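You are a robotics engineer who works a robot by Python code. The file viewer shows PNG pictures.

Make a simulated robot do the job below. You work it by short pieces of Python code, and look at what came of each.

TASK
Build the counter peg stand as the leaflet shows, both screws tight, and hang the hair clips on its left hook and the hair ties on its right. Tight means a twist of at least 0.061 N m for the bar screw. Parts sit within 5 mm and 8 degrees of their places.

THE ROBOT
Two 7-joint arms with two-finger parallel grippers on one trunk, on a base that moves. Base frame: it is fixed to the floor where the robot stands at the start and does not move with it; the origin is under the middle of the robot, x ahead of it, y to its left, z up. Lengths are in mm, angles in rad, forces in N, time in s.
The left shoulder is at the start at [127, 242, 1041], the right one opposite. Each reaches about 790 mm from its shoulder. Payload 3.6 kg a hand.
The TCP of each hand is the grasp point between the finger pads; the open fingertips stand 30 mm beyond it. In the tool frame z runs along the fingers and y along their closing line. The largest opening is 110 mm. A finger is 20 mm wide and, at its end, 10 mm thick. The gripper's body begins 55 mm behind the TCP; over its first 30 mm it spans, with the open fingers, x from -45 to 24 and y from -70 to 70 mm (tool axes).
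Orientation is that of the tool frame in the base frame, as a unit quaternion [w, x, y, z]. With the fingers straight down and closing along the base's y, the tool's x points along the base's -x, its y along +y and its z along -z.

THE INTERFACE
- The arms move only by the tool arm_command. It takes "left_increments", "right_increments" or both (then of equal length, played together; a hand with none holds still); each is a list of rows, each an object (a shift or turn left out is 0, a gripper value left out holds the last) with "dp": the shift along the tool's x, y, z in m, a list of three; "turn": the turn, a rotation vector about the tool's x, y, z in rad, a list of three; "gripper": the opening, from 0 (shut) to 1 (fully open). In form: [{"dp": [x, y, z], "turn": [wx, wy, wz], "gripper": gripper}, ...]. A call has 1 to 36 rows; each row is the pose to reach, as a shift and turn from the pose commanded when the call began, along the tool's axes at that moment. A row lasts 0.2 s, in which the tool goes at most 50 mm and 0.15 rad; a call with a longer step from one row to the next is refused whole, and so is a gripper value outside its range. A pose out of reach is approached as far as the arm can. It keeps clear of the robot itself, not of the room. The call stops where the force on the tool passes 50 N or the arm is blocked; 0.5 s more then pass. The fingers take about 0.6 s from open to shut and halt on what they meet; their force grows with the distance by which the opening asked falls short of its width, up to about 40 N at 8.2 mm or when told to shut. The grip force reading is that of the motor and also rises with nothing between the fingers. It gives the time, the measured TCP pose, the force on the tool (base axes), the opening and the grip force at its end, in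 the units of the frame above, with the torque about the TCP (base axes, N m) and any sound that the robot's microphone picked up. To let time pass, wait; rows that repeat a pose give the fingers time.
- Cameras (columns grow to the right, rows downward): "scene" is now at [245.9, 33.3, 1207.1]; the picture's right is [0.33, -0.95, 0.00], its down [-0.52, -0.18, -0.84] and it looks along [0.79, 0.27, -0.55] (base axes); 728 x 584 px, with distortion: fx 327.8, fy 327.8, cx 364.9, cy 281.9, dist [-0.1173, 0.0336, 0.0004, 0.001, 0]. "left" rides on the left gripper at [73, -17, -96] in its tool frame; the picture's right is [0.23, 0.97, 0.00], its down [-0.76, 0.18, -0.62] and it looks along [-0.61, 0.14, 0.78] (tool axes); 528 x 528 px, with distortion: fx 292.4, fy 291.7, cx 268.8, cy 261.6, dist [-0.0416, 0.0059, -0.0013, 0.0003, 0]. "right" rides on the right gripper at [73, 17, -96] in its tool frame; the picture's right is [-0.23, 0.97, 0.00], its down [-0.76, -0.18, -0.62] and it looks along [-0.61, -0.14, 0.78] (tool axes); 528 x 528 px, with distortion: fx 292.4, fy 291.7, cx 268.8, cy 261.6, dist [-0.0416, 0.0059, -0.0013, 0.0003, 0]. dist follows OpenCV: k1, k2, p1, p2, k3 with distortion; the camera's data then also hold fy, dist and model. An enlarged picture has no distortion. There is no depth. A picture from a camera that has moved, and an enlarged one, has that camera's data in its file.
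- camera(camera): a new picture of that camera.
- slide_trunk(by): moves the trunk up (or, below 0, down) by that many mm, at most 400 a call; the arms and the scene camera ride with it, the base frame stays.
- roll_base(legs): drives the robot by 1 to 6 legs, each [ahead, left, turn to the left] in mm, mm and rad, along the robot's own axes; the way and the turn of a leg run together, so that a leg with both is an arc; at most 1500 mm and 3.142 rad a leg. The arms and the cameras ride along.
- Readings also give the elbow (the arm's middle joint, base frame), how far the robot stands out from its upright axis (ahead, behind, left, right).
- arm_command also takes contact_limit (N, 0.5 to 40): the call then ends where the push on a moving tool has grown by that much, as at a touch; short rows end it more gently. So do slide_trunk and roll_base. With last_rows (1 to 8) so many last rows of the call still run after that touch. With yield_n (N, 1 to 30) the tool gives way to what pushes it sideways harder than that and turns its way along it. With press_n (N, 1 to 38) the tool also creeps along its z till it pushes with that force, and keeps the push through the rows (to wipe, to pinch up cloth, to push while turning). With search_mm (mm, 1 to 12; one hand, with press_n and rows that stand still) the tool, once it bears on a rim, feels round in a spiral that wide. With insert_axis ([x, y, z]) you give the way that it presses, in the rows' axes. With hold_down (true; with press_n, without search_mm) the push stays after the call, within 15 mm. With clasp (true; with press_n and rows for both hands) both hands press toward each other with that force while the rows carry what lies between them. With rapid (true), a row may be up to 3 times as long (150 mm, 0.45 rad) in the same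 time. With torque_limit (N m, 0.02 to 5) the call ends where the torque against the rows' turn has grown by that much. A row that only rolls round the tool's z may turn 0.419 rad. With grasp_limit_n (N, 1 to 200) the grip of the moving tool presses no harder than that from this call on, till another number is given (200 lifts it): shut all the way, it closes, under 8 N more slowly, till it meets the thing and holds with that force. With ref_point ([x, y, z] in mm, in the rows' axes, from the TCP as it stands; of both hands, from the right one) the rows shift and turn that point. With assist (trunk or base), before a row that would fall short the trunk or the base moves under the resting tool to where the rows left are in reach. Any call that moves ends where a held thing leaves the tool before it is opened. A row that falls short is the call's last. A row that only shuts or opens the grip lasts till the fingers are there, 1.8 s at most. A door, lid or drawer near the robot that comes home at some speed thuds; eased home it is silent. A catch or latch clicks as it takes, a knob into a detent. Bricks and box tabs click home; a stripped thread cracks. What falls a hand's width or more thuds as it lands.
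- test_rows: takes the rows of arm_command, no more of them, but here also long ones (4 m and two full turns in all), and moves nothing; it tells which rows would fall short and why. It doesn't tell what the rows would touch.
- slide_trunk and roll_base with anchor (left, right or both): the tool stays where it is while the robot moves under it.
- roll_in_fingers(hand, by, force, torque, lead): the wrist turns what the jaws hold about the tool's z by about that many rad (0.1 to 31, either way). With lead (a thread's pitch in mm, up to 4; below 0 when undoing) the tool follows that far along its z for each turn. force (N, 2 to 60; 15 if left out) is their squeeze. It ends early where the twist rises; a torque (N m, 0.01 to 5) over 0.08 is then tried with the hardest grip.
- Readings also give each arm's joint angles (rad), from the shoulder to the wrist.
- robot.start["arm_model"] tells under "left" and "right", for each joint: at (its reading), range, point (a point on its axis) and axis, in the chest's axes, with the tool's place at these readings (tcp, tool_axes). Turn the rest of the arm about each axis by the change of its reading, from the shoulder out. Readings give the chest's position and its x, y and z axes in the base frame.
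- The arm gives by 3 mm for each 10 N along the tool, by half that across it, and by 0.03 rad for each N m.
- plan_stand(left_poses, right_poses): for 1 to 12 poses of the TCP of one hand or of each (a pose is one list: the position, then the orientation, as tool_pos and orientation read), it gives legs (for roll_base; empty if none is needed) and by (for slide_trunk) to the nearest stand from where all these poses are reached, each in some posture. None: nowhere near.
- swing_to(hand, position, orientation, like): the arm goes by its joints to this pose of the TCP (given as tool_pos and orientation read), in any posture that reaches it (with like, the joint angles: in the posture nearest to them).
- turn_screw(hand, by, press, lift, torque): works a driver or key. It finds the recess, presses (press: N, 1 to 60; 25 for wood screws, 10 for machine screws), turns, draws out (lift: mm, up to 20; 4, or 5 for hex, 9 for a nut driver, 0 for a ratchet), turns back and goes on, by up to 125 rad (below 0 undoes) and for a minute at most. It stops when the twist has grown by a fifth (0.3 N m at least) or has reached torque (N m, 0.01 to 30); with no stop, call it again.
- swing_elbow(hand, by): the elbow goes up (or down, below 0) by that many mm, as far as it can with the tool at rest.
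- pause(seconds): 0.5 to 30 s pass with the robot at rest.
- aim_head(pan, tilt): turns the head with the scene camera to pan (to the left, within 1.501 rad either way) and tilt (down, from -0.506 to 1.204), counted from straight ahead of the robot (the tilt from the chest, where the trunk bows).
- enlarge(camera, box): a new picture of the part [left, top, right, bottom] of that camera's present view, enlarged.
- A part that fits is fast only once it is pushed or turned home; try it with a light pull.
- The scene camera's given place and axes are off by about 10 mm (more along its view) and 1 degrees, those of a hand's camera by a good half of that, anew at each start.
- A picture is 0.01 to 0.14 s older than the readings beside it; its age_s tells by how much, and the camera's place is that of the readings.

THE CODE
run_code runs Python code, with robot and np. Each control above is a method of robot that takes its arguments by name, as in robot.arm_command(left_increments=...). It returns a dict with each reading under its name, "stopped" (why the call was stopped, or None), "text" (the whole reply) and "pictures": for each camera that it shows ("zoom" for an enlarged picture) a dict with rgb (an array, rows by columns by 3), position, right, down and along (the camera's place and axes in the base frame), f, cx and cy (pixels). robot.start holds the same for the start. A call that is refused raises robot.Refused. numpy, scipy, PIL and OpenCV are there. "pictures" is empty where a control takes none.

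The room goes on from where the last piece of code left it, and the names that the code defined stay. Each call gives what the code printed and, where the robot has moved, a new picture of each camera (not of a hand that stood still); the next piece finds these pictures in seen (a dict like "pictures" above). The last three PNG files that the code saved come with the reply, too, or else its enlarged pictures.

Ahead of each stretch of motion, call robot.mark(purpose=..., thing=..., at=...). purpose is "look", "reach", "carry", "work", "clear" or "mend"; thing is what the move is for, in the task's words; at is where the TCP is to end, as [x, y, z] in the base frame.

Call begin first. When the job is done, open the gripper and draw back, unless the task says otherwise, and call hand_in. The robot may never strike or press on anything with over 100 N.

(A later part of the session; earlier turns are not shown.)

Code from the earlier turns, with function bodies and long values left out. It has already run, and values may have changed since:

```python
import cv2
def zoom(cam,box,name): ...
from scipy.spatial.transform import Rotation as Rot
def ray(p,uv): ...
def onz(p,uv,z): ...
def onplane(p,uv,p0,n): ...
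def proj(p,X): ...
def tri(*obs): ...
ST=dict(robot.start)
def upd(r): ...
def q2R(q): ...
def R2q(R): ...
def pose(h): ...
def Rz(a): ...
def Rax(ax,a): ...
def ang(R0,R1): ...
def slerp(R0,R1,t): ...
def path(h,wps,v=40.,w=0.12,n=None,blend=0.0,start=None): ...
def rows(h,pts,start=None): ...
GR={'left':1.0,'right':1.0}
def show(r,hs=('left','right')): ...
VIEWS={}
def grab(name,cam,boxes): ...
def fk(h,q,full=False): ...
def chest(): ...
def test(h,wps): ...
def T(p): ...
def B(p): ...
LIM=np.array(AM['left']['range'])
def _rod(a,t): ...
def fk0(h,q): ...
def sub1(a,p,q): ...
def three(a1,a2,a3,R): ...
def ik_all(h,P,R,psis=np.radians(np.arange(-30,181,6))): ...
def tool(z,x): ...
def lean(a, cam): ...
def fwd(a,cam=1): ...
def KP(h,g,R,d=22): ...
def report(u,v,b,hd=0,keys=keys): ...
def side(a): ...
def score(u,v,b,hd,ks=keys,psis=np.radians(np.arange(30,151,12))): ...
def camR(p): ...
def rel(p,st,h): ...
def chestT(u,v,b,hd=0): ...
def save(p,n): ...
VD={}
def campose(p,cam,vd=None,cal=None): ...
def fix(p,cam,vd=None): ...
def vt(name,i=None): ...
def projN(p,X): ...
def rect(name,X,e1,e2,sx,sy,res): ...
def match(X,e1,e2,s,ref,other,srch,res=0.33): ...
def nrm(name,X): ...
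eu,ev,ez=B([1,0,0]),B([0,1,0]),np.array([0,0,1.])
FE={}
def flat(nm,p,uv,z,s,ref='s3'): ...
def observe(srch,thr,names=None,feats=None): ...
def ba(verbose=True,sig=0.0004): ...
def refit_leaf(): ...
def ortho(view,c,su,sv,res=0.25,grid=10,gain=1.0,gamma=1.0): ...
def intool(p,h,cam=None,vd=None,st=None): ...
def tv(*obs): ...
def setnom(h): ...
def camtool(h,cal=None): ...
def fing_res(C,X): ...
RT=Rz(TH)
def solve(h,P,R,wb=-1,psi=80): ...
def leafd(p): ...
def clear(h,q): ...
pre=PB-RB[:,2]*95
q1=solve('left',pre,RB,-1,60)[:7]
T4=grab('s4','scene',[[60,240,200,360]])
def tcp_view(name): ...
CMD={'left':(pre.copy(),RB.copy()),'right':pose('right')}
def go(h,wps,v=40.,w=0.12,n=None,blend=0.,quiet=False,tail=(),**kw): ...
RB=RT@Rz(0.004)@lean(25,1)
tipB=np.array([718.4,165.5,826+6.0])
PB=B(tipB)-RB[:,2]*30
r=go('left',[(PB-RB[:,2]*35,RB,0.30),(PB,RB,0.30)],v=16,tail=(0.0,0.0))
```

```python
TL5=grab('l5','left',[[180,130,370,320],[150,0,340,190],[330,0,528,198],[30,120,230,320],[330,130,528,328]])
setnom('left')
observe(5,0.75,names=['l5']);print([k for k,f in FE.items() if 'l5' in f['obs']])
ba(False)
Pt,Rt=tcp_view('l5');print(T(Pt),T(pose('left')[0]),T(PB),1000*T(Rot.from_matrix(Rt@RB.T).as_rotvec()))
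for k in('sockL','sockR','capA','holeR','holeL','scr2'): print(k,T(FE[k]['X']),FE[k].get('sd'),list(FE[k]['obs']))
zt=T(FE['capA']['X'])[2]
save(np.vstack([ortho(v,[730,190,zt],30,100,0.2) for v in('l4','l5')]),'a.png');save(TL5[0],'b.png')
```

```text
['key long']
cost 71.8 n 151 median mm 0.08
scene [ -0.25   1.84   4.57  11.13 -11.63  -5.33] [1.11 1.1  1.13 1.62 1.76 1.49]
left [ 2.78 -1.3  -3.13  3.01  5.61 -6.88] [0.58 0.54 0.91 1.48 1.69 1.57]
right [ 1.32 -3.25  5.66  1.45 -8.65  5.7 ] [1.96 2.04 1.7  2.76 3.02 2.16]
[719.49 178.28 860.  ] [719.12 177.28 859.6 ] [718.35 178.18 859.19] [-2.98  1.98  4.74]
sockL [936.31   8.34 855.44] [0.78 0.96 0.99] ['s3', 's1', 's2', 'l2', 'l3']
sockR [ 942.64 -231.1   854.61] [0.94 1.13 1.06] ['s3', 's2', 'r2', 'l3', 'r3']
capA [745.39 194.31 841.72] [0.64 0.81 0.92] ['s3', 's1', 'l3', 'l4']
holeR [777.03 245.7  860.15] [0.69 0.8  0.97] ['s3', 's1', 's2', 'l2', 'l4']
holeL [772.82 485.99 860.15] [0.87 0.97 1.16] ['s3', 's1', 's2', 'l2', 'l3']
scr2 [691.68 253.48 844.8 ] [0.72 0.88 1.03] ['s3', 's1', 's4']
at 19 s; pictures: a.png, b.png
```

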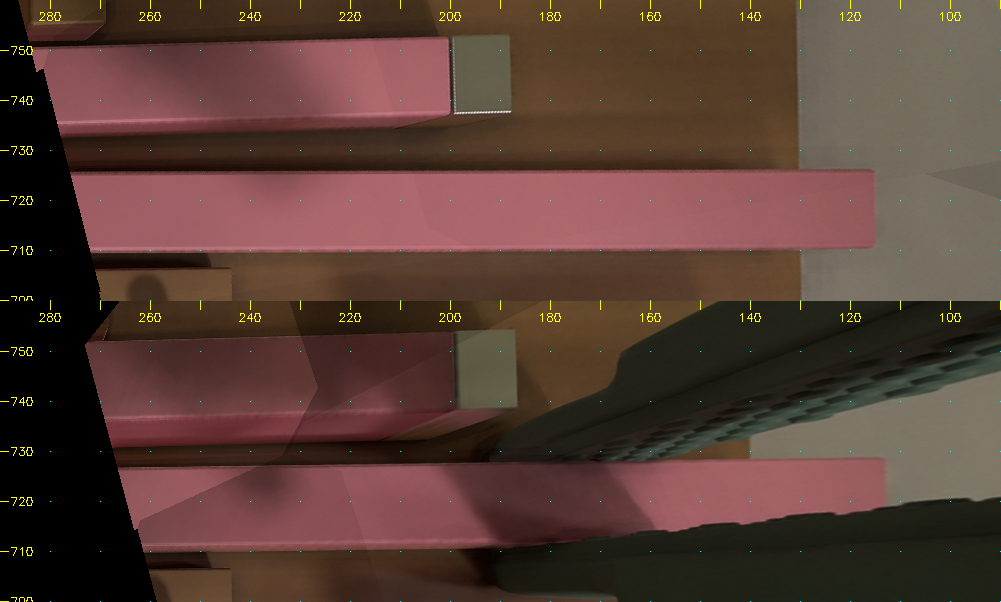

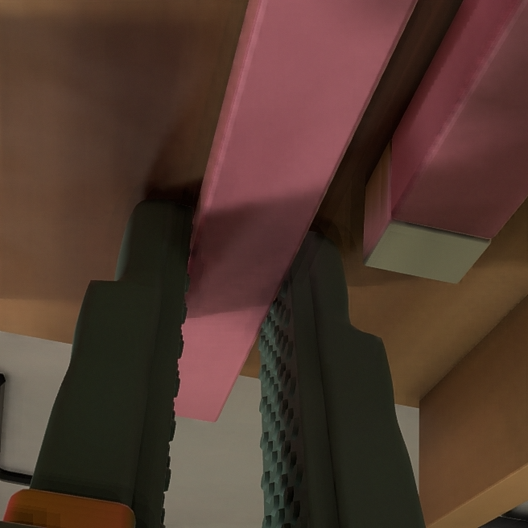

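```python
YAW=0.0264*0+np.arctan2(942.64-936.31-2.3,239.5)
print('yaw',YAW)
footB=RB.T@(B([718.6,115,833.8])-PB);axB=RB.T@B([0,1,0]);axB[1]=0;axB/=np.linalg.norm(axB);footB[1]=0
print(footB,axB)
save(np.vstack([np.hstack([ortho(v,c,20,20,0.125,5,gain=2.5) for v in vs]) for c,vs in(([936,8,855.6],('s3','l3','s2')),([940,-231,855.6],('s3','l3','r3')))]),'a.png')
RBi=RT@Rz(YAW)@fwd(25);print(RBi@axB)
sockL=np.array([936.2,8.4,855.6])
Pin=B(sockL+[0,0,14])-RBi@footB
wps=[(PB+[0,0,45],RB),(B([770,90,965]),slerp(RB,RBi,0.55)),(Pin+B([-15,0,30]),RBi),(Pin,RBi)]
pts=path('left',wps,32,0.125,None,1.2,start=CMD['left']);print(len(pts))
for p,R,g in pts:
    f=p+R@footB;c=f+R@axB*200;s=solve('left',p,R,-1,45)
    print(T(p).round(0),T(f).round(0),T(c).round(0),round(leafd(c)),None if s is None else (s,np.round(clear('left',s[:7])[:2])))
print(robot.test_rows(left_increments=rows('left',pts,CMD['left']))['text'])
```

```text
yaw 0.016825134509825628
[-46.53   0.    49.71] [ 0.91  0.   -0.42]
[0. 0. 1.]
22
[718. 178. 874.] [719. 115. 849.] [718. 315. 849.] 129 (array([-0.36,  0.49,  0.42,  1.87,  1.68, -1.98, -0.91,  0.64]), array([ 96., 841.]))
[720. 175. 896.] [720. 112. 870.] [720. 312. 870.] 134 (array([-0.37,  0.51,  0.43,  1.93,  1.74, -2.04, -0.82,  0.58]), array([105., 862.]))
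[724. 169. 910.] [722. 108. 880.] [734. 307. 894.] 133 (array([-0.38,  0.52,  0.42,  2.03,  1.68, -2.03, -0.83,  0.49]), array([114., 876.]))
[729. 160. 917.] [725. 101. 883.] [749. 298. 911.] 129 (array([-0.38,  0.53,  0.38,  2.1 ,  1.59, -2.  , -0.86,  0.41]), array([119., 882.]))
[734. 151. 923.] [729.  95. 884.] [763. 287. 928.] 125 (array([-0.39,  0.54,  0.34,  2.16,  1.49, -1.97, -0.89,  0.35]), array([118., 888.]))
[739. 142. 929.] [733.  89. 887.] [777. 275. 946.] 122 (array([-0.39,  0.55,  0.29,  2.22,  1.39, -1.94, -0.92,  0.29]), array([116., 894.]))
[745. 133. 935.] [738.  84. 889.] [789. 262. 964.] 120 (array([-0.38,  0.56,  0.23,  2.27,  1.28, -1.91, -0.95,  0.24]), array([114., 901.]))
[750. 124. 941.] [743.  79. 891.] [801. 247. 982.] 119 (array([-0.37,  0.58,  0.17,  2.32,  1.17, -1.89, -0.98,  0.2 ]), array([112., 907.]))
[755. 115. 947.] [749.  74. 894.] [ 811.  232. 1000.] 119 (array([-0.36,  0.59,  0.1 ,  2.36,  1.06, -1.86, -1.01,  0.16]), array([110., 913.]))
[760. 106. 954.] [755.  69. 897.] [ 820.  215. 1017.] 120 (array([-0.35,  0.61,  0.03,  2.39,  0.94, -1.84, -1.04,  0.13]), array([108., 920.]))
[766.  97. 959.] [762.  64. 900.] [ 828.  197. 1034.] 122 (array([-0.33,  0.62, -0.04,  2.41,  0.82, -1.81, -1.07,  0.1 ]), array([105., 926.]))
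[776.  88. 963.] [774.  59. 902.] [ 838.  178. 1049.] 120 (array([-0.3 ,  0.64, -0.12,  2.41,  0.71, -1.78, -1.11,  0.1 ]), array([ 98., 930.]))
[788.  78. 965.] [789.  53. 901.] [ 851.  158. 1060.] 115 (array([-0.25,  0.66, -0.21,  2.39,  0.59, -1.74, -1.15,  0.12]), array([ 88., 932.]))
[804.  68. 964.] [807.  47. 900.] [ 865.  136. 1069.] 107 (array([-0.2 ,  0.66, -0.3 ,  2.35,  0.47, -1.69, -1.2 ,  0.16]), array([ 76., 933.]))
[820.  58. 964.] [826.  41. 898.] [ 877.  115. 1077.] 100 (array([-0.15,  0.67, -0.37,  2.31,  0.35, -1.63, -1.26,  0.2 ]), array([ 66., 933.]))
[835.  48. 964.] [845.  35. 898.] [ 888.   93. 1084.] 94 (array([-0.1 ,  0.66, -0.44,  2.26,  0.24, -1.56, -1.33,  0.25]), array([ 58., 934.]))
[851.  37. 964.] [864.  29. 897.] [ 898.   71. 1090.] 91 (array([-0.05,  0.66, -0.49,  2.21,  0.13, -1.49, -1.4 ,  0.31]), array([ 54., 935.]))
[866.  27. 963.] [884.  22. 898.] [ 907.   49. 1095.] 93 (array([-0.01,  0.64, -0.54,  2.15,  0.02, -1.4 , -1.47,  0.37]), array([ 54., 935.]))
[882.  17. 962.] [904.  15. 897.] [ 915.   28. 1096.] 100 (array([ 0.02,  0.63, -0.57,  2.08, -0.09, -1.3 , -1.54,  0.43]), array([ 57., 934.]))
[897.  10. 954.] [922.  11. 890.] [ 922.   11. 1090.] 106 (array([ 0.05,  0.61, -0.59,  2.  , -0.21, -1.19, -1.6 ,  0.51]), array([ 62., 927.]))
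[906.   8. 942.] [932.   8. 879.] [ 932.    8. 1079.] 99 (array([ 0.07,  0.59, -0.61,  1.93, -0.23, -1.15, -1.59,  0.58]), array([ 53., 915.]))
[911.   8. 933.] [936.   8. 870.] [ 936.    8. 1070.] 95 (array([ 0.08,  0.58, -0.61,  1.89, -0.26, -1.12, -1.58,  0.62]), array([ 46., 906.]))
every row is in reach
at 19 s; pictures: scene, a.png
```

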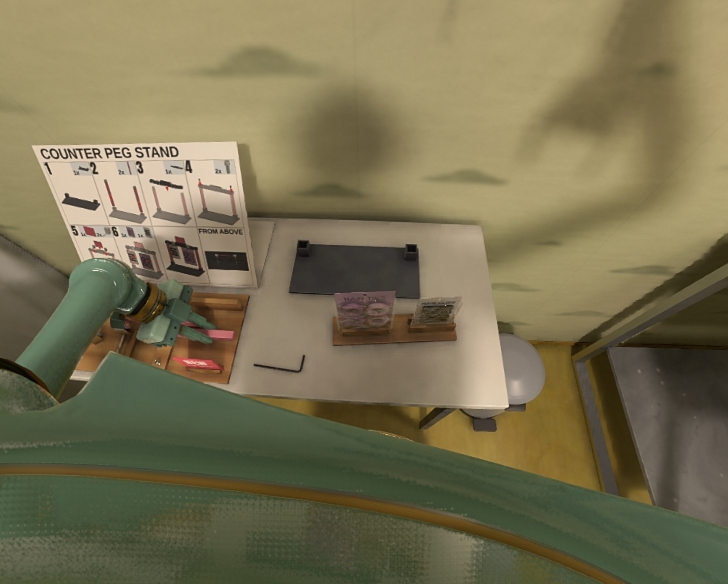

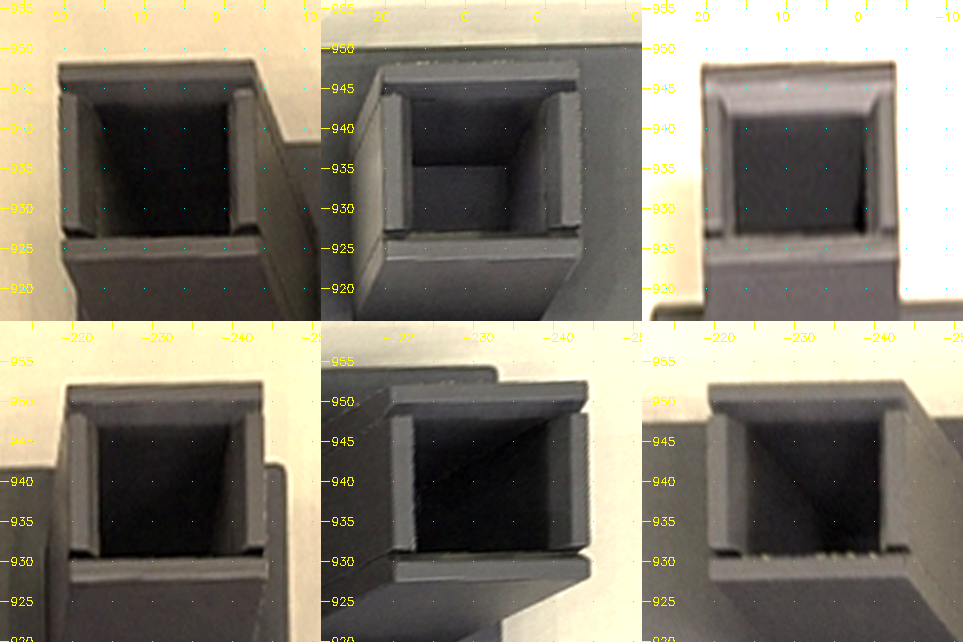

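```python
sockL=np.array([936.0,8.2,855.6]);sockR=np.array([940.0,-231.7,855.6])
Pin=B(sockL+[0,0,10])-RBi@footB
wps=[(PB+[0,0,45],RB),(B([790,80,960]),slerp(RB,RBi,0.55)),(Pin+B([-12,0,28]),RBi),(Pin,RBi)]
robot.mark(purpose="carry",thing="front post to the left socket",at=[float(x) for x in Pin-[0,0,40]])
r=go('left',wps,v=32,w=0.125,blend=1.2)
TL6=grab('l6','left',[[190,200,330,340],[150,0,350,200],[378,0,528,150],[378,130,528,280],[0,100,200,300]])
save(TL6[0],'a.png')
T6=grab('s6','scene',[[250,190,371,287]]);save(T6[0],'b.png')
```

```text
stopped: None t 23.9
left [893.3, 181.1, 928.7] [-0.055, 0.839, 0.088, 0.535] F [0.4, -0.2, -1.4] T [-0.02, 0.05, -0.01] w 14.9 40.1 q [0.166, 0.667, -0.754, 1.885, -0.23, -1.189, -1.424] el [512.9, 332.7, 1057.8]
  table [911.43   9.13 928.7 ] err [ 0.81  1.36 -0.08] rot mrad [-1.86 -0.68  0.99]
   ["left joints allow a turn about the tool's z of: [2.793, -2.443]"]
at 24 s; pictures: scene, left, a.png, b.png
```

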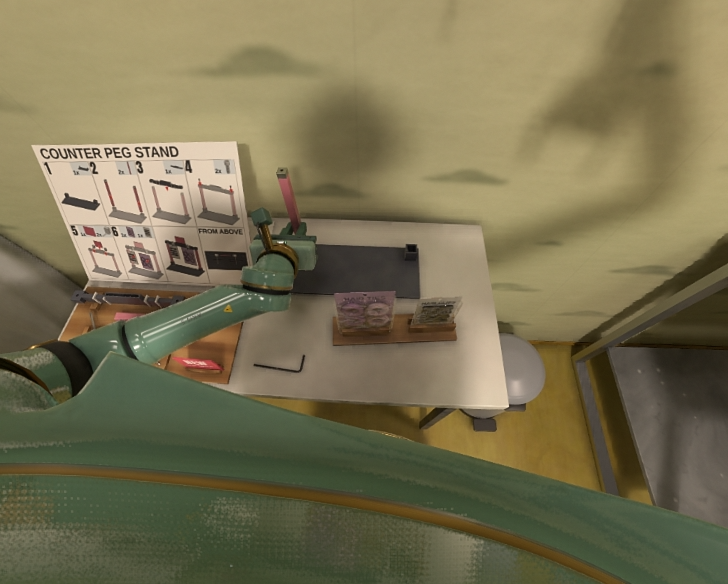

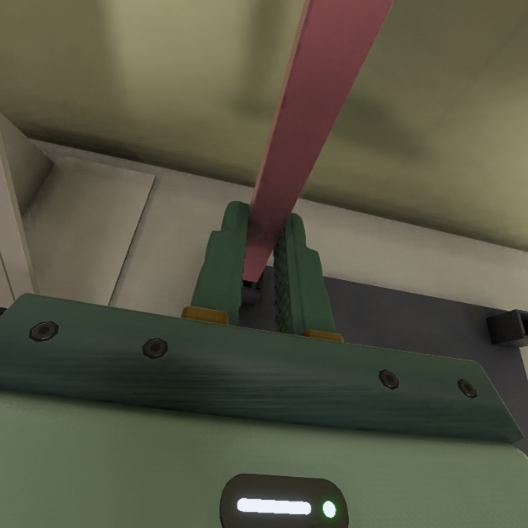

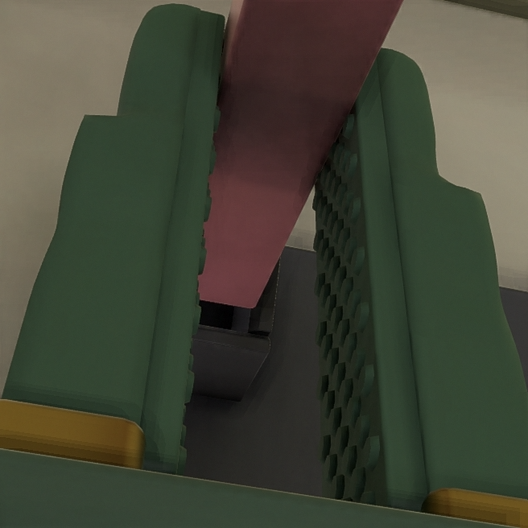

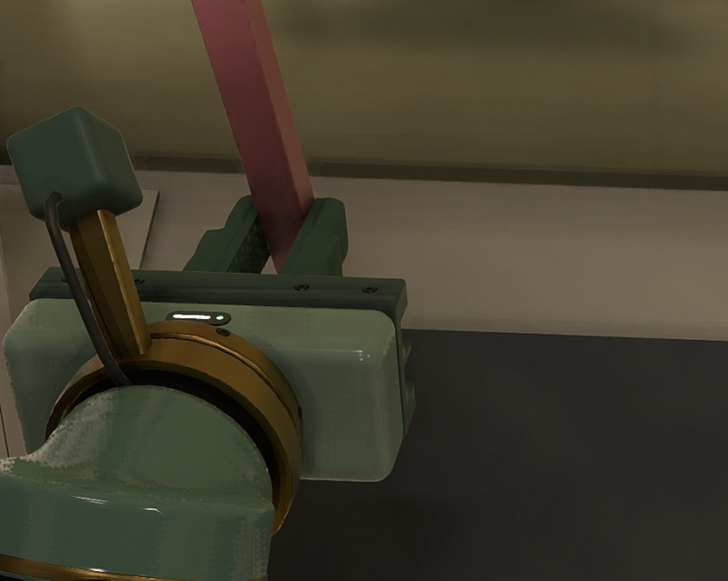

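```python
def cmdcam(p,h='left',at=None):
    P,R=CMD[h] if at is None else at;o,Rc=camtool(h);q=dict(p);q['position']=P+R@o;q['right'],q['down'],q['along']=(R@Rc).T;return q
def draw(p,polys,gain=1.0,scale=1):
    img=np.clip(p['rgb']*float(gain),0,255).astype(np.uint8).copy()
    if scale!=1: img=cv2.resize(img,None,fx=scale,fy=scale,interpolation=cv2.INTER_CUBIC)
    for pts,col in polys:
        uv=(np.array([proj(p,X) for X in pts])+0.5)*scale-0.5
        cv2.polylines(img,[np.round(uv*16).astype(np.int32)],True,col,1,cv2.LINE_AA,4)
    return img
def sq(c,a,b=None,yaw=None):
    b=b or a;R=Rz(YAW if yaw is None else yaw);return [B(np.array(c)+R@[x*a/2,y*b/2,0]) for x,y in((1,1),(1,-1),(-1,-1),(-1,1))]
z=zoom('left',[215,250,295,330],'a.png')
polys=[(sq(sockL,24.5),(0,255,0)),(sq(sockL+[0,0,10],16),(255,255,0)),(sq(sockL-[0,0,31],24.5),(0,255,255))]
save(np.hstack([draw(cmdcam(z),polys,2.0),draw(fix(z,'left'),polys,2.0)]),'a.png')
z=zoom('scene',[255,160,325,216],'b.png');save(draw(fix(z,'scene',VD['s3']),[(sq(sockL+[0,0,210],16),(255,255,0))],1.5),'b.png')
```

```text
at 24 s; pictures: a.png, b.png
```

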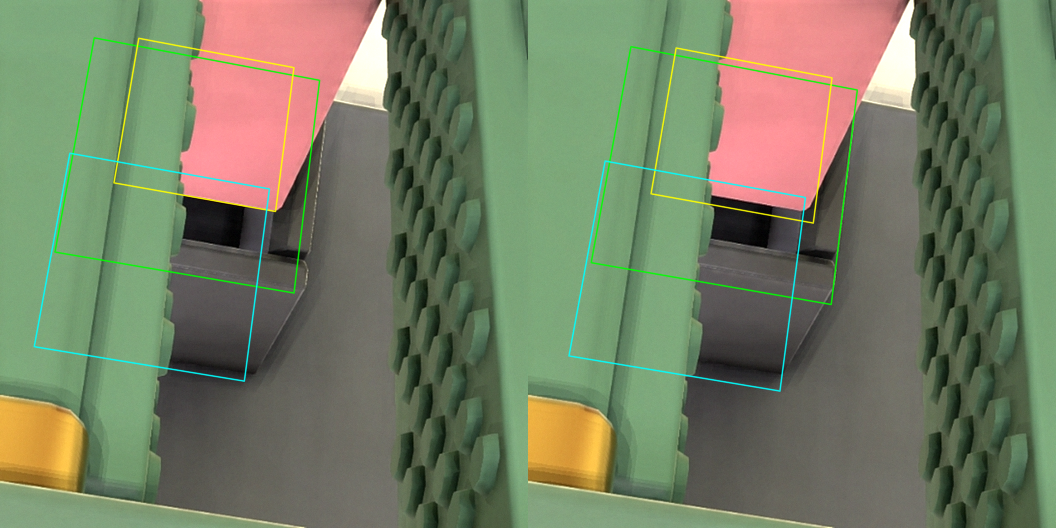

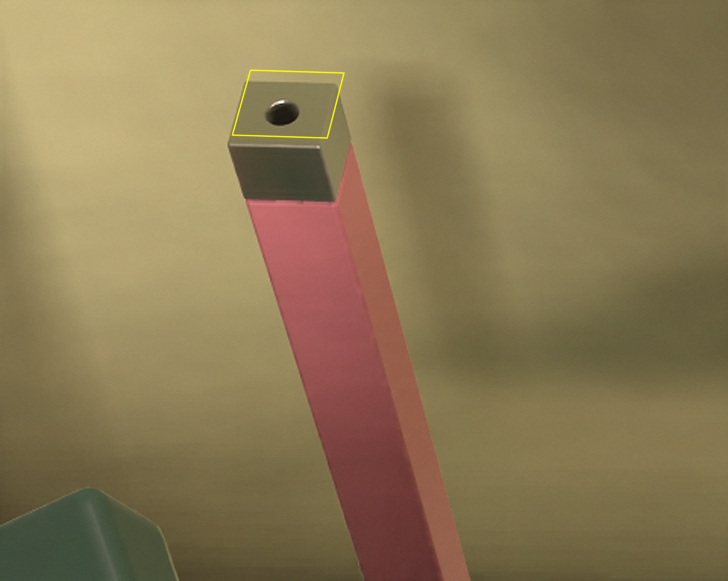

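```python
robot.mark(purpose="work",thing="push the post into the left socket",at=[float(x) for x in Pin-[0,0,41]])
P1=Pin+B([0,-1.3,-6])
r=go('left',[(P1,RBi),(P1-[0,0,40],RBi)],v=5,contact_limit=8)
print(T(pose('left')[0]+pose('left')[1]@footB))
```

```text
stopped: stopped in row 12 (left hand): the force on the tool changed by as much as was asked; the commanded pose now lies on the row's line, as far along as the tool got t 26.8
left [893.2, 179.0, 890.2] [-0.06, 0.837, 0.089, 0.537] F [-2.6, 4.4, 2.8] T [0.1, 0.06, 0.04] w 14.9 39.8 q [0.164, 0.616, -0.789, 1.74, -0.367, -1.105, -1.349] el [512.5, 319.0, 1050.8]
  table [910.93   7.09 890.2 ] err [0.32 0.62 7.42] rot mrad [ 5.   -6.82  8.14]
   ["left joints allow a turn about the tool's z of: [2.967, -2.618]", "stopped in row 12 (left hand): the force on the tool changed by as much as was asked; the commanded pose now lies on the row's line, as far along as the tool got"]
[936.74   8.04 827.2 ]
at 27 s; pictures: scene, left
```

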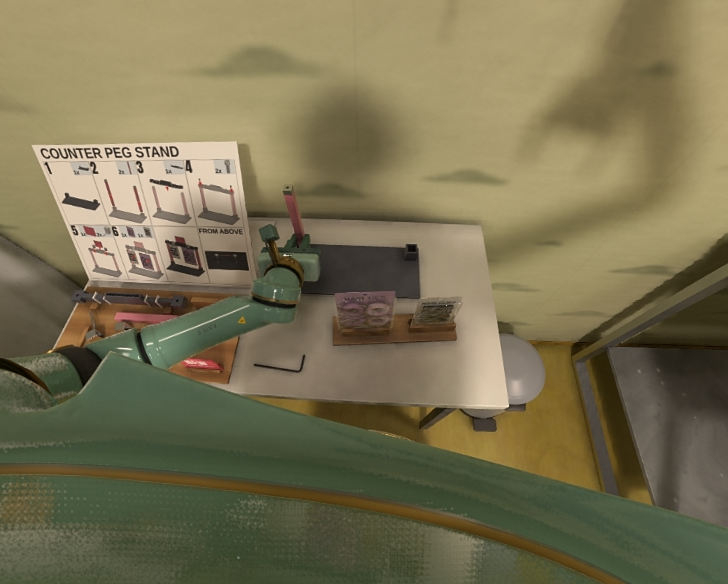

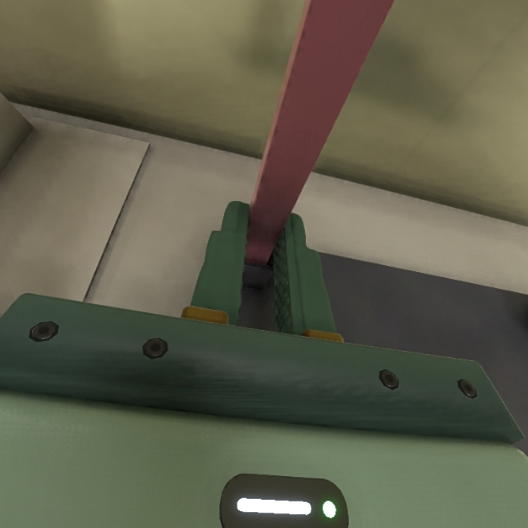

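```python
P,R=pose('left');dn=R.T@np.array([0,0,-1.]);d=R.T@B([-0.2,0.6,0])/1000
r=upd(robot.arm_command(left_increments=[{'dp':[float(x) for x in d]}]*5,press_n=15,insert_axis=[float(x) for x in dn]));show(r,('left',));print(r['text'].split('head pan')[1])
print(T(pose('left')[0]+pose('left')[1]@footB));CMD['left']=pose('left')
z=zoom('left',[215,220,305,310],'a.png');save(draw(fix(z,'left'),[(sq(sockL,24.5),(0,255,0))],2.0),'a.png')
```

```text
stopped: None t 27.9
left [892.8, 179.1, 890.0] [-0.058, 0.835, 0.087, 0.54] F [-2.0, 3.6, 14.0] T [0.22, -0.17, 0.06] w 14.9 40.4 q [0.162, 0.618, -0.791, 1.733, -0.386, -1.093, -1.339] el [511.4, 324.3, 1049.2]
, tilt: [0.25, 1.051]
[936.82   7.96 827.18]
at 28 s; pictures: scene, a.png
```

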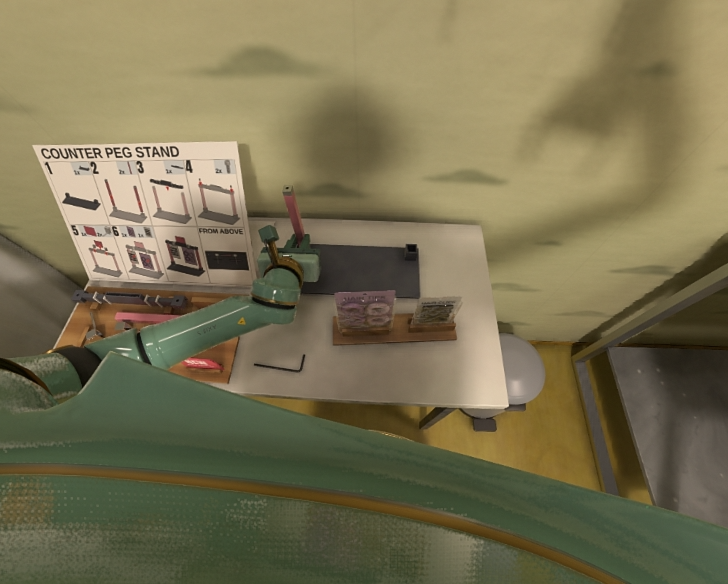

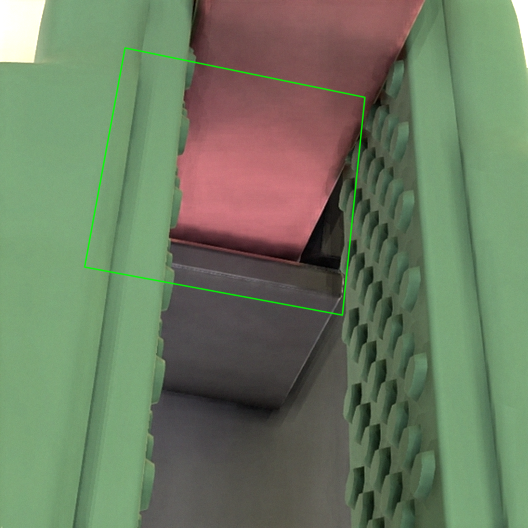

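```python
def sim(h,pts,psi=55,obj=None,wb=-1,step=1):
    for p,R,g in pts[::step]:
        s=solve(h,p,R,wb,psi);o=''
        if obj is not None: o=' '.join(str(T(p+R@x).round(0))+' %d'%leafd(p+R@x) for x in obj)
        print(T(p).round(0),o,None if s is None else (str(s),str(np.round(clear(h,s[:7])[:2]))))
RA=RT@Rz(0.0265)@lean(-25,1)
tipA=np.array([744.8,214.0,832.0]);PA=B(tipA)-RA[:,2]*30
P,R=CMD['left']
wpsA=[(P,R,0.36),(P-R[:,2]*55,R,0.36),(B([800,75,965]),slerp(R,RA,0.55),0.3),(PA-RA[:,2]*55,RA,0.24)]
pts=path('left',wpsA,36,0.125,None,1.0,start=CMD['left']);print(len(pts),ang(R,RA));sim('left',pts,50,step=2)
footA=RA.T@(B([740.2,388,833.8])-PA);footA[1]=0;axA=RA.T@B([0.0265,-1,0]);axA/=np.linalg.norm(axA);print(footA,axA)
RAi=RT@Rz(YAW)@fwd(25,-1);print(RAi@axA)
PinA=B(sockR+[0,0,10])-RAi@footA
wpsA2=[(PA+[0,0,50],RA),(B([790,30,1080]),slerp(RA,RAi,0.5)),(PinA+B([-25,25,45]),RAi),(PinA,RAi)]
pts2=path('left',wpsA2,36,0.125,None,1.2,start=(PA,RA));print(len(pts2));sim('left',pts2,60,[footA,footA+axA*200])
print(robot.test_rows(left_increments=rows('left',pts[3::3]+[pts[-1]]+[(PA,RA,None)]+pts2[1::2]+[pts2[-1]],CMD['left']))['text'])
```

```text
18 1.6997424005137403
[896.   7. 897.]  ('[ 0.1   0.61 -0.75  1.8  -0.39 -1.11 -1.38  0.72]', '[ 42. 871.]')
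[855.  13. 918.]  ('[ 0.04  0.67 -0.78  1.98 -0.29 -1.35 -1.27  0.53]', '[ 61. 891.]')
[839.  30. 931.]  ('[ 0.09  0.69 -0.82  2.07 -0.05 -1.67 -1.05  0.44]', '[ 54. 903.]')
[825.  47. 944.]  ('[ 0.13  0.7  -0.82  2.15  0.23 -1.98 -0.8   0.37]', '[ 56. 915.]')
[810.  64. 956.]  ('[ 0.17  0.7  -0.78  2.21  0.56 -2.29 -0.51  0.31]', '[ 68. 926.]')
[794.  86. 958.]  ('[ 0.16  0.71 -0.69  2.23  0.88 -2.53 -0.22  0.28]', '[ 81. 927.]')
[778. 116. 943.]  ('[ 0.07  0.72 -0.55  2.2   1.06 -2.59 -0.06  0.27]', '[ 89. 910.]')
[762. 147. 926.]  ('[-0.02  0.71 -0.38  2.15  1.2  -2.59  0.03  0.27]', '[ 90. 893.]')
[748. 173. 912.]  ('[-0.09  0.7  -0.23  2.1   1.3  -2.57  0.06  0.29]', '[ 85. 878.]')
[158.51   0.   101.93] [-0.91 -0.   -0.42]
[ 0. -0.  1.]
22
[745. 201. 876.] [740. 388. 851.] 108 [745. 188. 851.] 103 ('[-0.13  0.8  -0.27  1.98  1.15 -2.25 -0.1   0.53]', '[ 68. 843.]')
[747. 194. 905.] [742. 380. 879.] 119 [748. 181. 880.] 114 ('[-0.1   0.83 -0.26  2.07  1.3  -2.39  0.03  0.45]', '[ 81. 872.]')
[751. 180. 930.] [735. 364. 890.] 130 [754. 165. 905.] 121 ('[-0.1   0.86 -0.22  2.15  1.39 -2.41  0.16  0.36]', '[ 95. 895.]')
[756. 161. 950.] [730. 340. 896.] 137 [762. 145. 927.] 125 ('[-0.07  0.88 -0.22  2.22  1.45 -2.4   0.3   0.29]', '[106. 915.]')
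[761. 141. 969.] [728. 314. 902.] 142 [770. 124. 948.] 129 ('[-0.03  0.91 -0.24  2.29  1.5  -2.39  0.43  0.23]', '[117. 935.]')
[766. 121. 989.] [726. 287. 907.] 146 [777. 104. 969.] 133 ('[ 0.02  0.93 -0.26  2.35  1.53 -2.37  0.56  0.17]', '[123. 954.]')
[ 771.  102. 1008.] [727. 258. 913.] 148 [785.  84. 991.] 137 ('[ 0.08  0.94 -0.29  2.4   1.54 -2.34  0.69  0.11]', '[127. 974.]')
[ 776.   82. 1028.] [729. 228. 919.] 150 [ 793.   64. 1013.] 144 ('[ 0.16  0.95 -0.34  2.45  1.55 -2.33  0.83  0.06]', '[132. 994.]')
[ 782.   62. 1048.] [732. 198. 926.] 150 [ 800.   44. 1035.] 153 ('[ 0.25  0.96 -0.41  2.49  1.55 -2.32  0.98  0.02]', '[ 139. 1014.]')
[ 787.   42. 1066.] [738. 165. 931.] 147 [ 808.   25. 1056.] 164 None
[ 795.   19. 1077.] [748. 129. 932.] 139 [ 818.    2. 1070.] 173 None
[ 806.   -7. 1083.] [762.  90. 927.] 125 [ 829.  -22. 1078.] 182 None
[ 817.  -34. 1085.] [778.  49. 920.] 115 [ 842.  -48. 1083.] 193 ('[ 0.66  0.81 -0.87  2.49  1.26 -2.29  1.53  0.03]', '[ 171. 1053.]')
[ 828.  -61. 1087.] [797.   8. 914.] 122 [ 854.  -74. 1088.] 207 ('[ 0.73  0.73 -0.99  2.44  1.14 -2.29  1.65  0.08]', '[ 184. 1056.]')
[ 840.  -89. 1089.] [816. -33. 910.] 143 [ 866.  -99. 1092.] 223 ('[ 0.79  0.65 -1.08  2.38  1.03 -2.29  1.77  0.14]', '[ 200. 1058.]')
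[ 851. -116. 1091.] [837. -74. 907.] 173 [ 878. -124. 1097.] 241 ('[ 0.84  0.57 -1.16  2.3   0.93 -2.29  1.89  0.21]', '[ 208. 1061.]')
[ 863. -143. 1093.] [ 859. -115.  906.] 208 [ 890. -149. 1101.] 261 ('[ 0.88  0.48 -1.23  2.21  0.83 -2.29  2.    0.3 ]', '[ 199. 1053.]')
[ 874. -170. 1095.] [ 882. -154.  907.] 246 [ 901. -174. 1105.] 281 ('[ 0.91  0.39 -1.28  2.1   0.73 -2.29  2.1   0.41]', '[ 193. 1046.]')
[ 886. -195. 1091.] [ 907. -191.  904.] 283 [ 912. -196. 1104.] 299 ('[ 0.93  0.3  -1.32  1.98  0.62 -2.26  2.19  0.53]', '[ 190. 1035.]')
[ 900. -216. 1078.] [ 925. -216.  891.] 309 [ 925. -216. 1091.] 314 ('[ 0.93  0.24 -1.35  1.85  0.53 -2.17  2.2   0.64]', '[ 191. 1019.]')
[ 910. -227. 1061.] [ 935. -227.  875.] 322 [ 935. -227. 1075.] 322 ('[ 0.93  0.21 -1.36  1.76  0.46 -2.08  2.17  0.61]', '[ 193. 1003.]')
[ 915. -232. 1052.] [ 940. -232.  866.] 329 [ 940. -232. 1066.] 326 ('[ 0.92  0.19 -1.36  1.71  0.43 -2.03  2.15  0.59]', '[194. 994.]')
left hand would fall short: row 17, 18, 19 (row 17: joint 3, 7 at its end (1 is at the shoulder); short by 2.0 mm and 0.122 rad; another posture of the arm reaches the last pose; with assist the robot looks for a place from which the rows are in reach)
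at 28 s; pictures: scene
```

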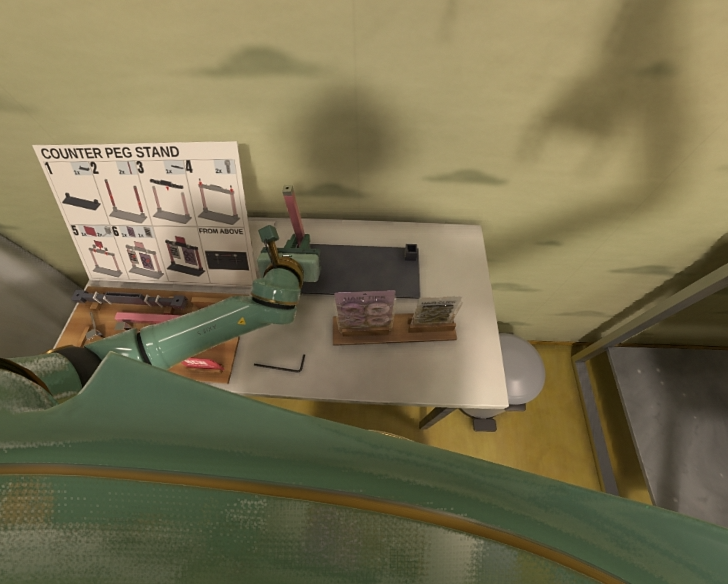

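```python
print(T(chest()[0]+chest()[1]@[19.3,241.5,0]))
for mid,s,m2 in[([815,30,1030],0.5,[875,-130,1065]),([820,20,1020],0.4,[880,-130,1060]),([825,0,1020],0.35,[885,-140,1055]),([810,60,1010],0.55,[865,-100,1062])]:
    wpsA2=[(PA+[0,0,45],RA),(B(mid),slerp(RA,RAi,s)),(B(m2),slerp(RA,RAi,0.9)),(PinA+B([-5,8,15]),RAi),(PinA,RAi)]
    pts2=path('left',wpsA2,36,0.125,None,1.2,start=(PA,RA))
    print(mid,len(pts2),robot.test_rows(left_increments=rows('left',pts[3::3]+[pts[-1]]+[(PA,RA,None)]+pts2+[(PinA-[0,0,40],RAi,None)],CMD['left']))['text'])
for psi in(20,40,60,80,100,120): print(psi,solve('left',PinA,RAi,-1,psi))
```

```text
[ 482.5    67.97 1312.62]
[815, 30, 1030] 22 left hand would fall short: row 28, 29, 30 (row 28: joint 3, 7 at its end (1 is at the shoulder); short by 1.0 mm and 0.175 rad; another posture of the arm reaches the last pose; with assist the robot looks for a place from which the rows are in reach)
[820, 20, 1020] 22 left hand would fall short: row 28, 29, 30 (row 28: joint 3, 7 at its end (1 is at the shoulder); short by 1.0 mm and 0.175 rad; another posture of the arm reaches the last pose; with assist the robot looks for a place from which the rows are in reach)
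[825, 0, 1020] 23 left hand would fall short: row 29, 30, 31 (row 29: joint 3, 7 at its end (1 is at the shoulder); short by 1.0 mm and 0.175 rad; another posture of the arm reaches the last pose; with assist the robot looks for a place from which the rows are in reach)
[810, 60, 1010] 23 left hand would fall short: row 29, 30, 31 (row 29: joint 3, 7 at its end (1 is at the shoulder); short by 1.0 mm and 0.175 rad; another posture of the arm reaches the last pose; with assist the robot looks for a place from which the rows are in reach)
20 [ 0.47 -0.04 -0.84  1.71 -0.17 -1.69  1.5   0.36]
40 [ 0.68  0.11 -1.09  1.71  0.13 -1.89  1.83  0.51]
60 [ 0.92  0.19 -1.36  1.71  0.43 -2.03  2.15  0.59]
80 [ 1.18  0.21 -1.66  1.71  0.71 -2.09  2.46  0.55]
100 [ 1.43  0.15 -1.94  1.71  0.93 -2.04  2.7   0.3 ]
120 [ 1.65  0.03 -2.2   1.71  1.08 -1.9   2.88  0.12]
at 28 s; pictures: scene
```

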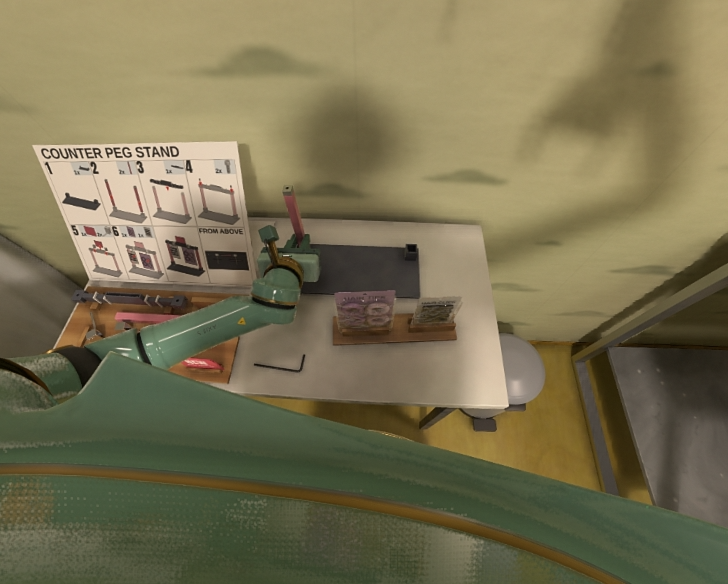

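```python
def follow(h,q,pts,start,k=0.0,sub=4,qr=None,W=None):
    cp,cR=chest();q=np.array(q,float);out=[];p0,R0=start
    for p1,R1,g in pts:
        for s in np.arange(1,sub+1)/sub:
            P=cR.T@(p0+(p1-p0)*s-cp);R=cR.T@slerp(R0,R1,s)
            for it in range(3):
                Pq,Rq,ax,pt=fk0(h,q);J=np.vstack([np.cross(ax,Pq-pt).T/1000,ax.T*0.3])
                e=np.concatenate([(P-Pq)/1000,0.3*Rot.from_matrix(R@Rq.T).as_rotvec()])
                Wi=np.eye(7) if W is None else np.diag(W)
                Jp=Wi@J.T@np.linalg.inv(J@Wi@J.T+1e-6*np.eye(6));q=q+Jp@e
                if it==0 and k: q=q+(np.eye(7)-Jp@J)@(k/sub*((LIM.mean(1) if qr is None else qr)-q))
        out.append(q.copy());p0,R0=p1,R1
    return np.array(out)
qa=[-0.552,0.787,0.52,1.95,1.934,-1.862,-0.855];qb=[-0.412,0.606,0.314,1.831,1.658,-1.759,-0.967];qc=[0.166,0.667,-0.754,1.885,-0.23,-1.189,-1.424];qd=[0.164,0.616,-0.789,1.74,-0.367,-1.105,-1.349]
p_ab=path('left',[(PB,RB)],16,start=(pre,RB));p_bc=path('left',wps,32,0.125,None,1.2,start=(PB,RB));p_cd=path('left',[(Pin-[0,0,39],RBi)],4,start=(Pin,RBi))
for k in(0,0.01,0.03,0.1):
    print(k,follow('left',qa,p_ab,(pre,RB),k)[-1]-qb,follow('left',qb,p_bc,(PB,RB),k)[-1]-qc,follow('left',qc,p_cd,(Pin,RBi),k)[-1]-qd)
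Q=follow('left',ST['left_joint angles'],pts+[(PA,RA,0)]+pts2,CMD['left'],0.0);print(Q[::3])
```

```text
0 [ 0.01 -0.   -0.   -0.01 -0.   -0.01 -0.  ] [ 0.01 -0.   -0.01 -0.01  0.    0.    0.  ] [ 0.01  0.01 -0.   -0.    0.01  0.01 -0.  ]
0.01 [-0.01  0.04 -0.03 -0.01  0.    0.06 -0.01] [ 0.06  0.04 -0.09 -0.01  0.02 -0.04  0.08] [ 0.02  0.02 -0.03 -0.    0.02 -0.    0.02]
0.03 [-0.04  0.13 -0.09 -0.01  0.01  0.17 -0.02] [ 0.15  0.09 -0.21 -0.01  0.06 -0.09  0.18] [ 0.05  0.04 -0.08 -0.    0.03 -0.03  0.06]
0.1 [-0.09  0.34 -0.23 -0.01  0.05  0.44 -0.05] [ 0.24  0.13 -0.35 -0.01  0.1  -0.15  0.28] [ 0.11  0.07 -0.17 -0.    0.06 -0.07  0.14]
[[ 0.12  0.63 -0.78  1.8  -0.38 -1.13 -1.34]
 [-0.04  0.58 -0.65  2.03 -0.24 -1.41 -1.31]
 [-0.12  0.4  -0.45  2.15 -0.06 -1.72 -1.27]
 [-0.14  0.16 -0.24  2.23  0.06 -2.   -1.24]
 [-0.14 -0.    0.    2.2   0.15 -2.14 -1.18]
 [-0.06 -0.13  0.29  2.12  0.25 -2.25 -1.12]
 [-0.09 -0.04  0.37  1.93  0.29 -2.09 -1.09]
 [ 0.02 -0.18  0.48  2.11  0.35 -2.29 -1.08]
 [ 0.13 -0.35  0.57  2.24  0.41 -2.31 -0.96]
 [ 0.2  -0.5   0.61  2.35  0.44 -2.23 -0.82]
 [ 0.17 -0.64  0.53  2.42  0.38 -2.   -0.67]
 [ 0.01 -0.8   0.26  2.38  0.11 -1.51 -0.55]
 [-0.13 -0.95  0.03  2.2  -0.25 -0.94 -0.38]
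 [-0.04 -1.14  0.1   1.85 -0.77 -0.46 -0.14]]
at 28 s; pictures: none, as the robot has not moved
```

```python
def marg(Q): 
    m=np.minimum(Q-LIM[:,0],LIM[:,1]-Q);i,j=np.unravel_index(m.argmin(),m.shape);return round(m.min(),2),'row',int(i),'j',int(j+1)
preA=PA-RA[:,2]*55
for mid,s,m2 in[([815,30,1030],0.5,[875,-130,1065]),([825,0,1020],0.35,[885,-140,1055])]:
  wpsA2=[(PA+[0,0,45],RA),(B(mid),slerp(RA,RAi,s)),(B(m2),slerp(RA,RAi,0.9)),(PinA+B([-5,8,15]),RAi),(PinA,RAi)]
  pts2=path('left',wpsA2,36,0.125,None,1.2,start=(PA,RA))
  for psi in(40,55,70,80,90,100):
    s0=solve('left',preA,RA,-1,psi)
    Q=follow('left',s0[:7],[(PA,RA,0)]+pts2+[(PinA-[0,0,40],RAi,0)],(preA,RA))
    print(psi,s0,marg(Q),Q[-1])
```

```text
40 [-0.13  0.55 -0.09  2.08  1.23 -2.65 -0.04  0.22] (np.float64(0.12), 'row', 11, 'j', 4) [ 0.37 -0.09 -0.76  1.62 -0.36 -1.48  1.43]
55 [-0.08  0.77 -0.27  2.08  1.34 -2.52  0.1   0.34] (np.float64(0.12), 'row', 11, 'j', 4) [ 0.43 -0.03 -0.85  1.62 -0.26 -1.57  1.54]
70 [ 0.05  0.97 -0.51  2.08  1.39 -2.33  0.19  0.43] (np.float64(0.12), 'row', 11, 'j', 4) [ 0.51  0.04 -0.96  1.62 -0.14 -1.66  1.67]
80 [ 0.22  1.09 -0.75  2.08  1.41 -2.18  0.23  0.43] (np.float64(0.12), 'row', 11, 'j', 4) [ 0.59  0.09 -1.06  1.62 -0.03 -1.74  1.78]
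90 [ 0.49  1.18 -1.1   2.08  1.41 -2.03  0.26  0.43] (np.float64(0.12), 'row', 11, 'j', 4) [ 0.72  0.14 -1.21  1.62  0.13 -1.84  1.96]
100 [ 0.88  1.21 -1.55  2.08  1.42 -1.87  0.29  0.43] (np.float64(0.12), 'row', 11, 'j', 4) [ 0.91  0.19 -1.45  1.62  0.37 -1.94  2.21]
40 [-0.13  0.55 -0.09  2.08  1.23 -2.65 -0.04  0.22] (np.float64(-0.18), 'row', 6, 'j', 6) [ 0.47 -0.   -0.89  1.62 -0.21 -1.61  1.59]
55 [-0.08  0.77 -0.27  2.08  1.34 -2.52  0.1   0.34] (np.float64(0.12), 'row', 8, 'j', 6) [ 0.51  0.03 -0.95  1.62 -0.15 -1.65  1.66]
70 [ 0.05  0.97 -0.51  2.08  1.39 -2.33  0.19  0.43] (np.float64(0.26), 'row', 12, 'j', 4) [ 0.56  0.07 -1.02  1.62 -0.08 -1.71  1.74]
80 [ 0.22  1.09 -0.75  2.08  1.41 -2.18  0.23  0.43] (np.float64(0.26), 'row', 12, 'j', 4) [ 0.62  0.1  -1.09  1.62  0.01 -1.76  1.83]
90 [ 0.49  1.18 -1.1   2.08  1.41 -2.03  0.26  0.43] (np.float64(0.26), 'row', 12, 'j', 4) [ 0.73  0.15 -1.23  1.62  0.15 -1.84  1.98]
100 [ 0.88  1.21 -1.55  2.08  1.42 -1.87  0.29  0.43] (np.float64(0.26), 'row', 12, 'j', 4) [ 0.92  0.19 -1.45  1.62  0.37 -1.94  2.22]
at 28 s; pictures: none, as the robot has not moved
```

```python
P,R=CMD['left'];back=P-R[:,2]*50+[0,0,8]
robot.mark(purpose="clear",thing="first post",at=[float(x) for x in back])
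pts=[(P,R,0.25),(P,R,0.25)]+path('left',[(back,R,0.25)],25,start=(P,R))
pts=[(p,R_,0.25) for p,R_,g in pts]
r=upd(robot.arm_command(left_increments=rows('left',pts,CMD['left'])));GR['left']=0.25;CMD['left']=pose('left');show(r,('left',));print(T(pose('left')[0]-back))
preA=PA-RA[:,2]*60
q1=solve('left',preA,RA,-1,88)[:7];q0=np.array(ST['left_joint angles']);print(q1)
for s in np.linspace(0,1,9): print(round(s,2),clear('left',q0+(q1-q0)*s))
T7=grab('s7','scene',[[255,160,355,260],[270,220,391,317]]);save(draw(vt('s7',0),[(sq(sockL+[0,0,171],16),(255,255,0)),(sq(sockL,24.5),(0,255,0))],1.5),'a.png')
```

```text
stopped: None t 30.7
left [848.1, 168.7, 912.1] [-0.056, 0.838, 0.087, 0.535] F [0.1, -0.5, -0.3] T [0.0, 0.01, 0.0] w 27.4 0.1 q [0.042, 0.663, -0.764, 1.944, -0.347, -1.22, -1.354] el [480.3, 333.2, 1055.7]
[-0.26 -0.82 -6.4 ]
[ 0.45  1.17 -1.04  2.1   1.43 -2.08  0.27]
0.0 (np.float64(66.17508287087797), np.float64(886.9994050549022), array([864.18,   6.88, 913.33]))
0.12 (np.float64(45.652151435905154), np.float64(874.8794225605699), array([862.09,  26.35, 902.84]))
0.25 (np.float64(25.42354222412449), np.float64(864.1669719842128), array([855.64,  46.61, 893.68]))
0.38 (np.float64(8.93215137974283), np.float64(856.0372518445606), array([844.98,  67.73, 886.95]))
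0.5 (np.float64(10.976059581331349), np.float64(851.4969503214118), array([830.45,  89.6 , 883.57]))
0.62 (np.float64(28.044376112617165), np.float64(851.3130109930075), array([812.58, 111.89, 884.26]))
0.75 (np.float64(49.965207353100055), np.float64(855.9559542309206), array([792.05, 134.12, 889.45]))
0.88 (np.float64(72.09080649970336), np.float64(865.5664505616984), array([769.57, 155.7 , 899.27]))
1.0 (np.float64(86.26346212426294), np.float64(879.9513272658869), array([745.93, 175.98, 913.55]))
at 31 s; pictures: scene, left, a.png
```

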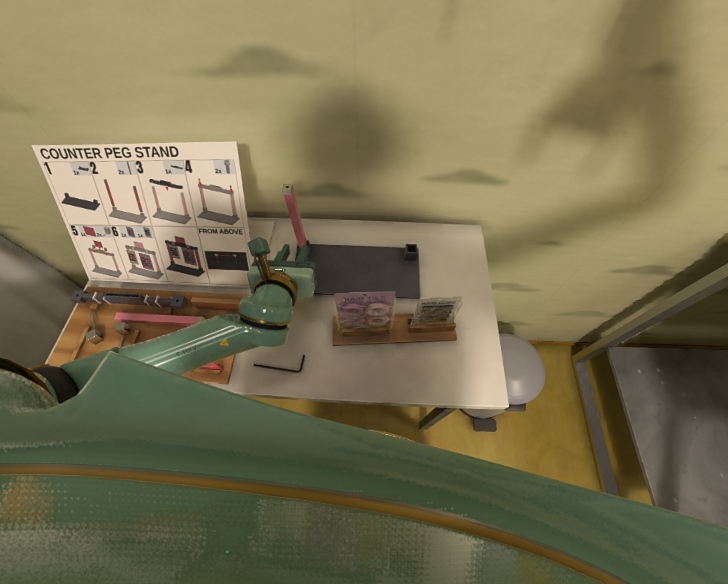

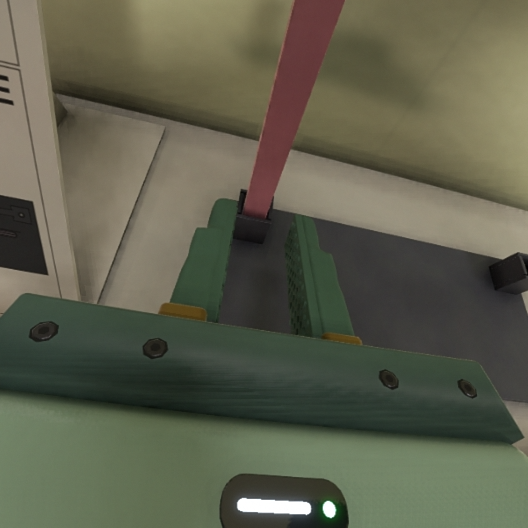

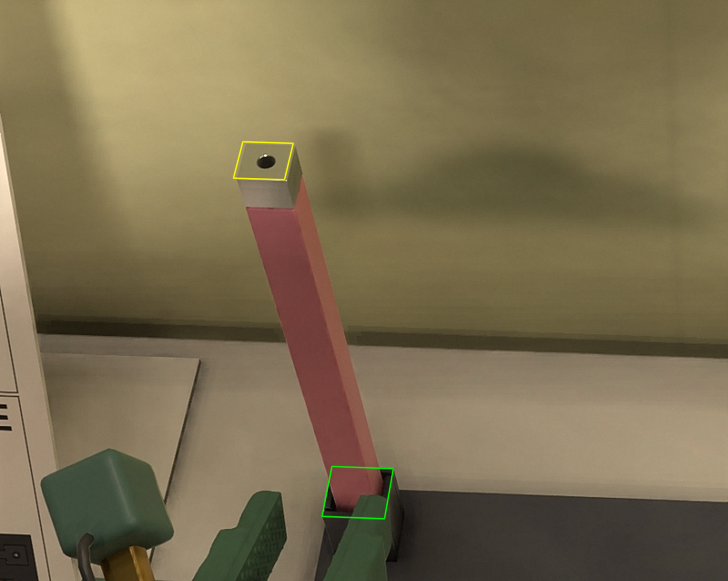

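```python
P,R=CMD['left']
for mid,s in[([820,20,960],0.15),([815,30,975],0.25),([800,40,985],0.3)]:
    pm=path('left',[(B(mid),slerp(R,RA,s))],36,start=(P,R));Q=follow('left',q0,pm,(P,R));qm=Q[-1]
    cs=[clear('left',qm+(q1-qm)*t) for t in np.linspace(0,1,11)]
    print(mid,qm,min(c[0] for c in cs),min(c[1] for c in cs),[c[2].round(0) for c in cs[::2]])
```

```text
[820, 20, 960] [-0.11  0.56 -0.6   2.21 -0.17 -1.58 -1.35] 52.44014354417452 863.4490896118767 [array([820.,  20., 960.]), array([817.,  25., 932.]), array([807.,  46., 910.]), array([791.,  82., 898.]), array([771., 128., 899.]), array([746., 176., 914.])]
[815, 30, 975] [-0.13  0.44 -0.5   2.26 -0.07 -1.75 -1.35] 60.92954497989801 868.8379684767375 [array([815.,  30., 975.]), array([814.,  20., 948.]), array([806.,  32., 924.]), array([791.,  67., 907.]), array([771., 118., 903.]), array([746., 176., 914.])]
[800, 40, 985] [-0.17  0.39 -0.45  2.33 -0.04 -1.84 -1.34] 69.85983322475244 870.5111828061086 [array([800.,  40., 985.]), array([804.,  20., 958.]), array([798.,  26., 932.]), array([786.,  60., 912.]), array([769., 113., 904.]), array([746., 176., 914.])]
at 31 s; pictures: none, as the robot has not moved
```

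```python
preA=PA-RA[:,2]*85
q1=solve('left',preA,RA,-1,88)[:7]
robot.mark(purpose="reach",thing="second post",at=[float(x) for x in PA])
r=go('left',[(B([815,30,975]),slerp(R,RA,0.25))],v=36)
qm=np.array(ST['left_joint angles']);cs=[clear('left',qm+(q1-qm)*t) for t in np.linspace(0,1,11)];print(min(c[0] for c in cs),min(c[1] for c in cs))
def swing(h,P,R,q):
    r=upd(robot.swing_to(hand=h,position=[float(x) for x in P],orientation=R2q(R),like=[float(x) for x in q]));CMD[h]=(np.array(P,float),R.copy())
    show(r,(h,));print('  table',T(pose(h)[0]),'err',T(pose(h)[0]-P),'rot mrad',1000*T(Rot.from_matrix(pose(h)[1]@R.T).as_rotvec()));return r
if min(c[1] for c in cs)>875: r=swing('left',preA,RA,q1)
```

```text
stopped: None t 32.3
left [794.1, 184.6, 974.5] [-0.093, 0.835, 0.284, 0.462] F [0.6, -0.2, 0.5] T [0.03, 0.01, 0.02] w 27.4 0.3 q [-0.134, 0.447, -0.503, 2.271, -0.066, -1.749, -1.344] el [432.8, 282.0, 1022.5]
  table [814.67  31.31 974.5 ] err [-0.33  1.31 -0.5 ] rot mrad [ 0.8  -0.37  4.17]
   ["left joints allow a turn about the tool's z of: [3.491, -1.571]"]
70.19150012358847 886.6679426161952
stopped: None t 34.5
left [701.0, 302.6, 935.7] [-0.167, 0.613, 0.76, 0.135] F [0.6, 0.1, 0.4] T [0.01, 0.01, -0.01] w 27.4 0.2 q [0.546, 1.187, -1.098, 2.162, 1.527, -2.142, 0.353] el [538.6, 436.4, 1195.2]
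  table [745.53 164.76 935.7 ] err [-0.55 -0.65 -0.53] rot mrad [-3.35 -0.54 -3.28]
at 35 s; pictures: scene, left
```

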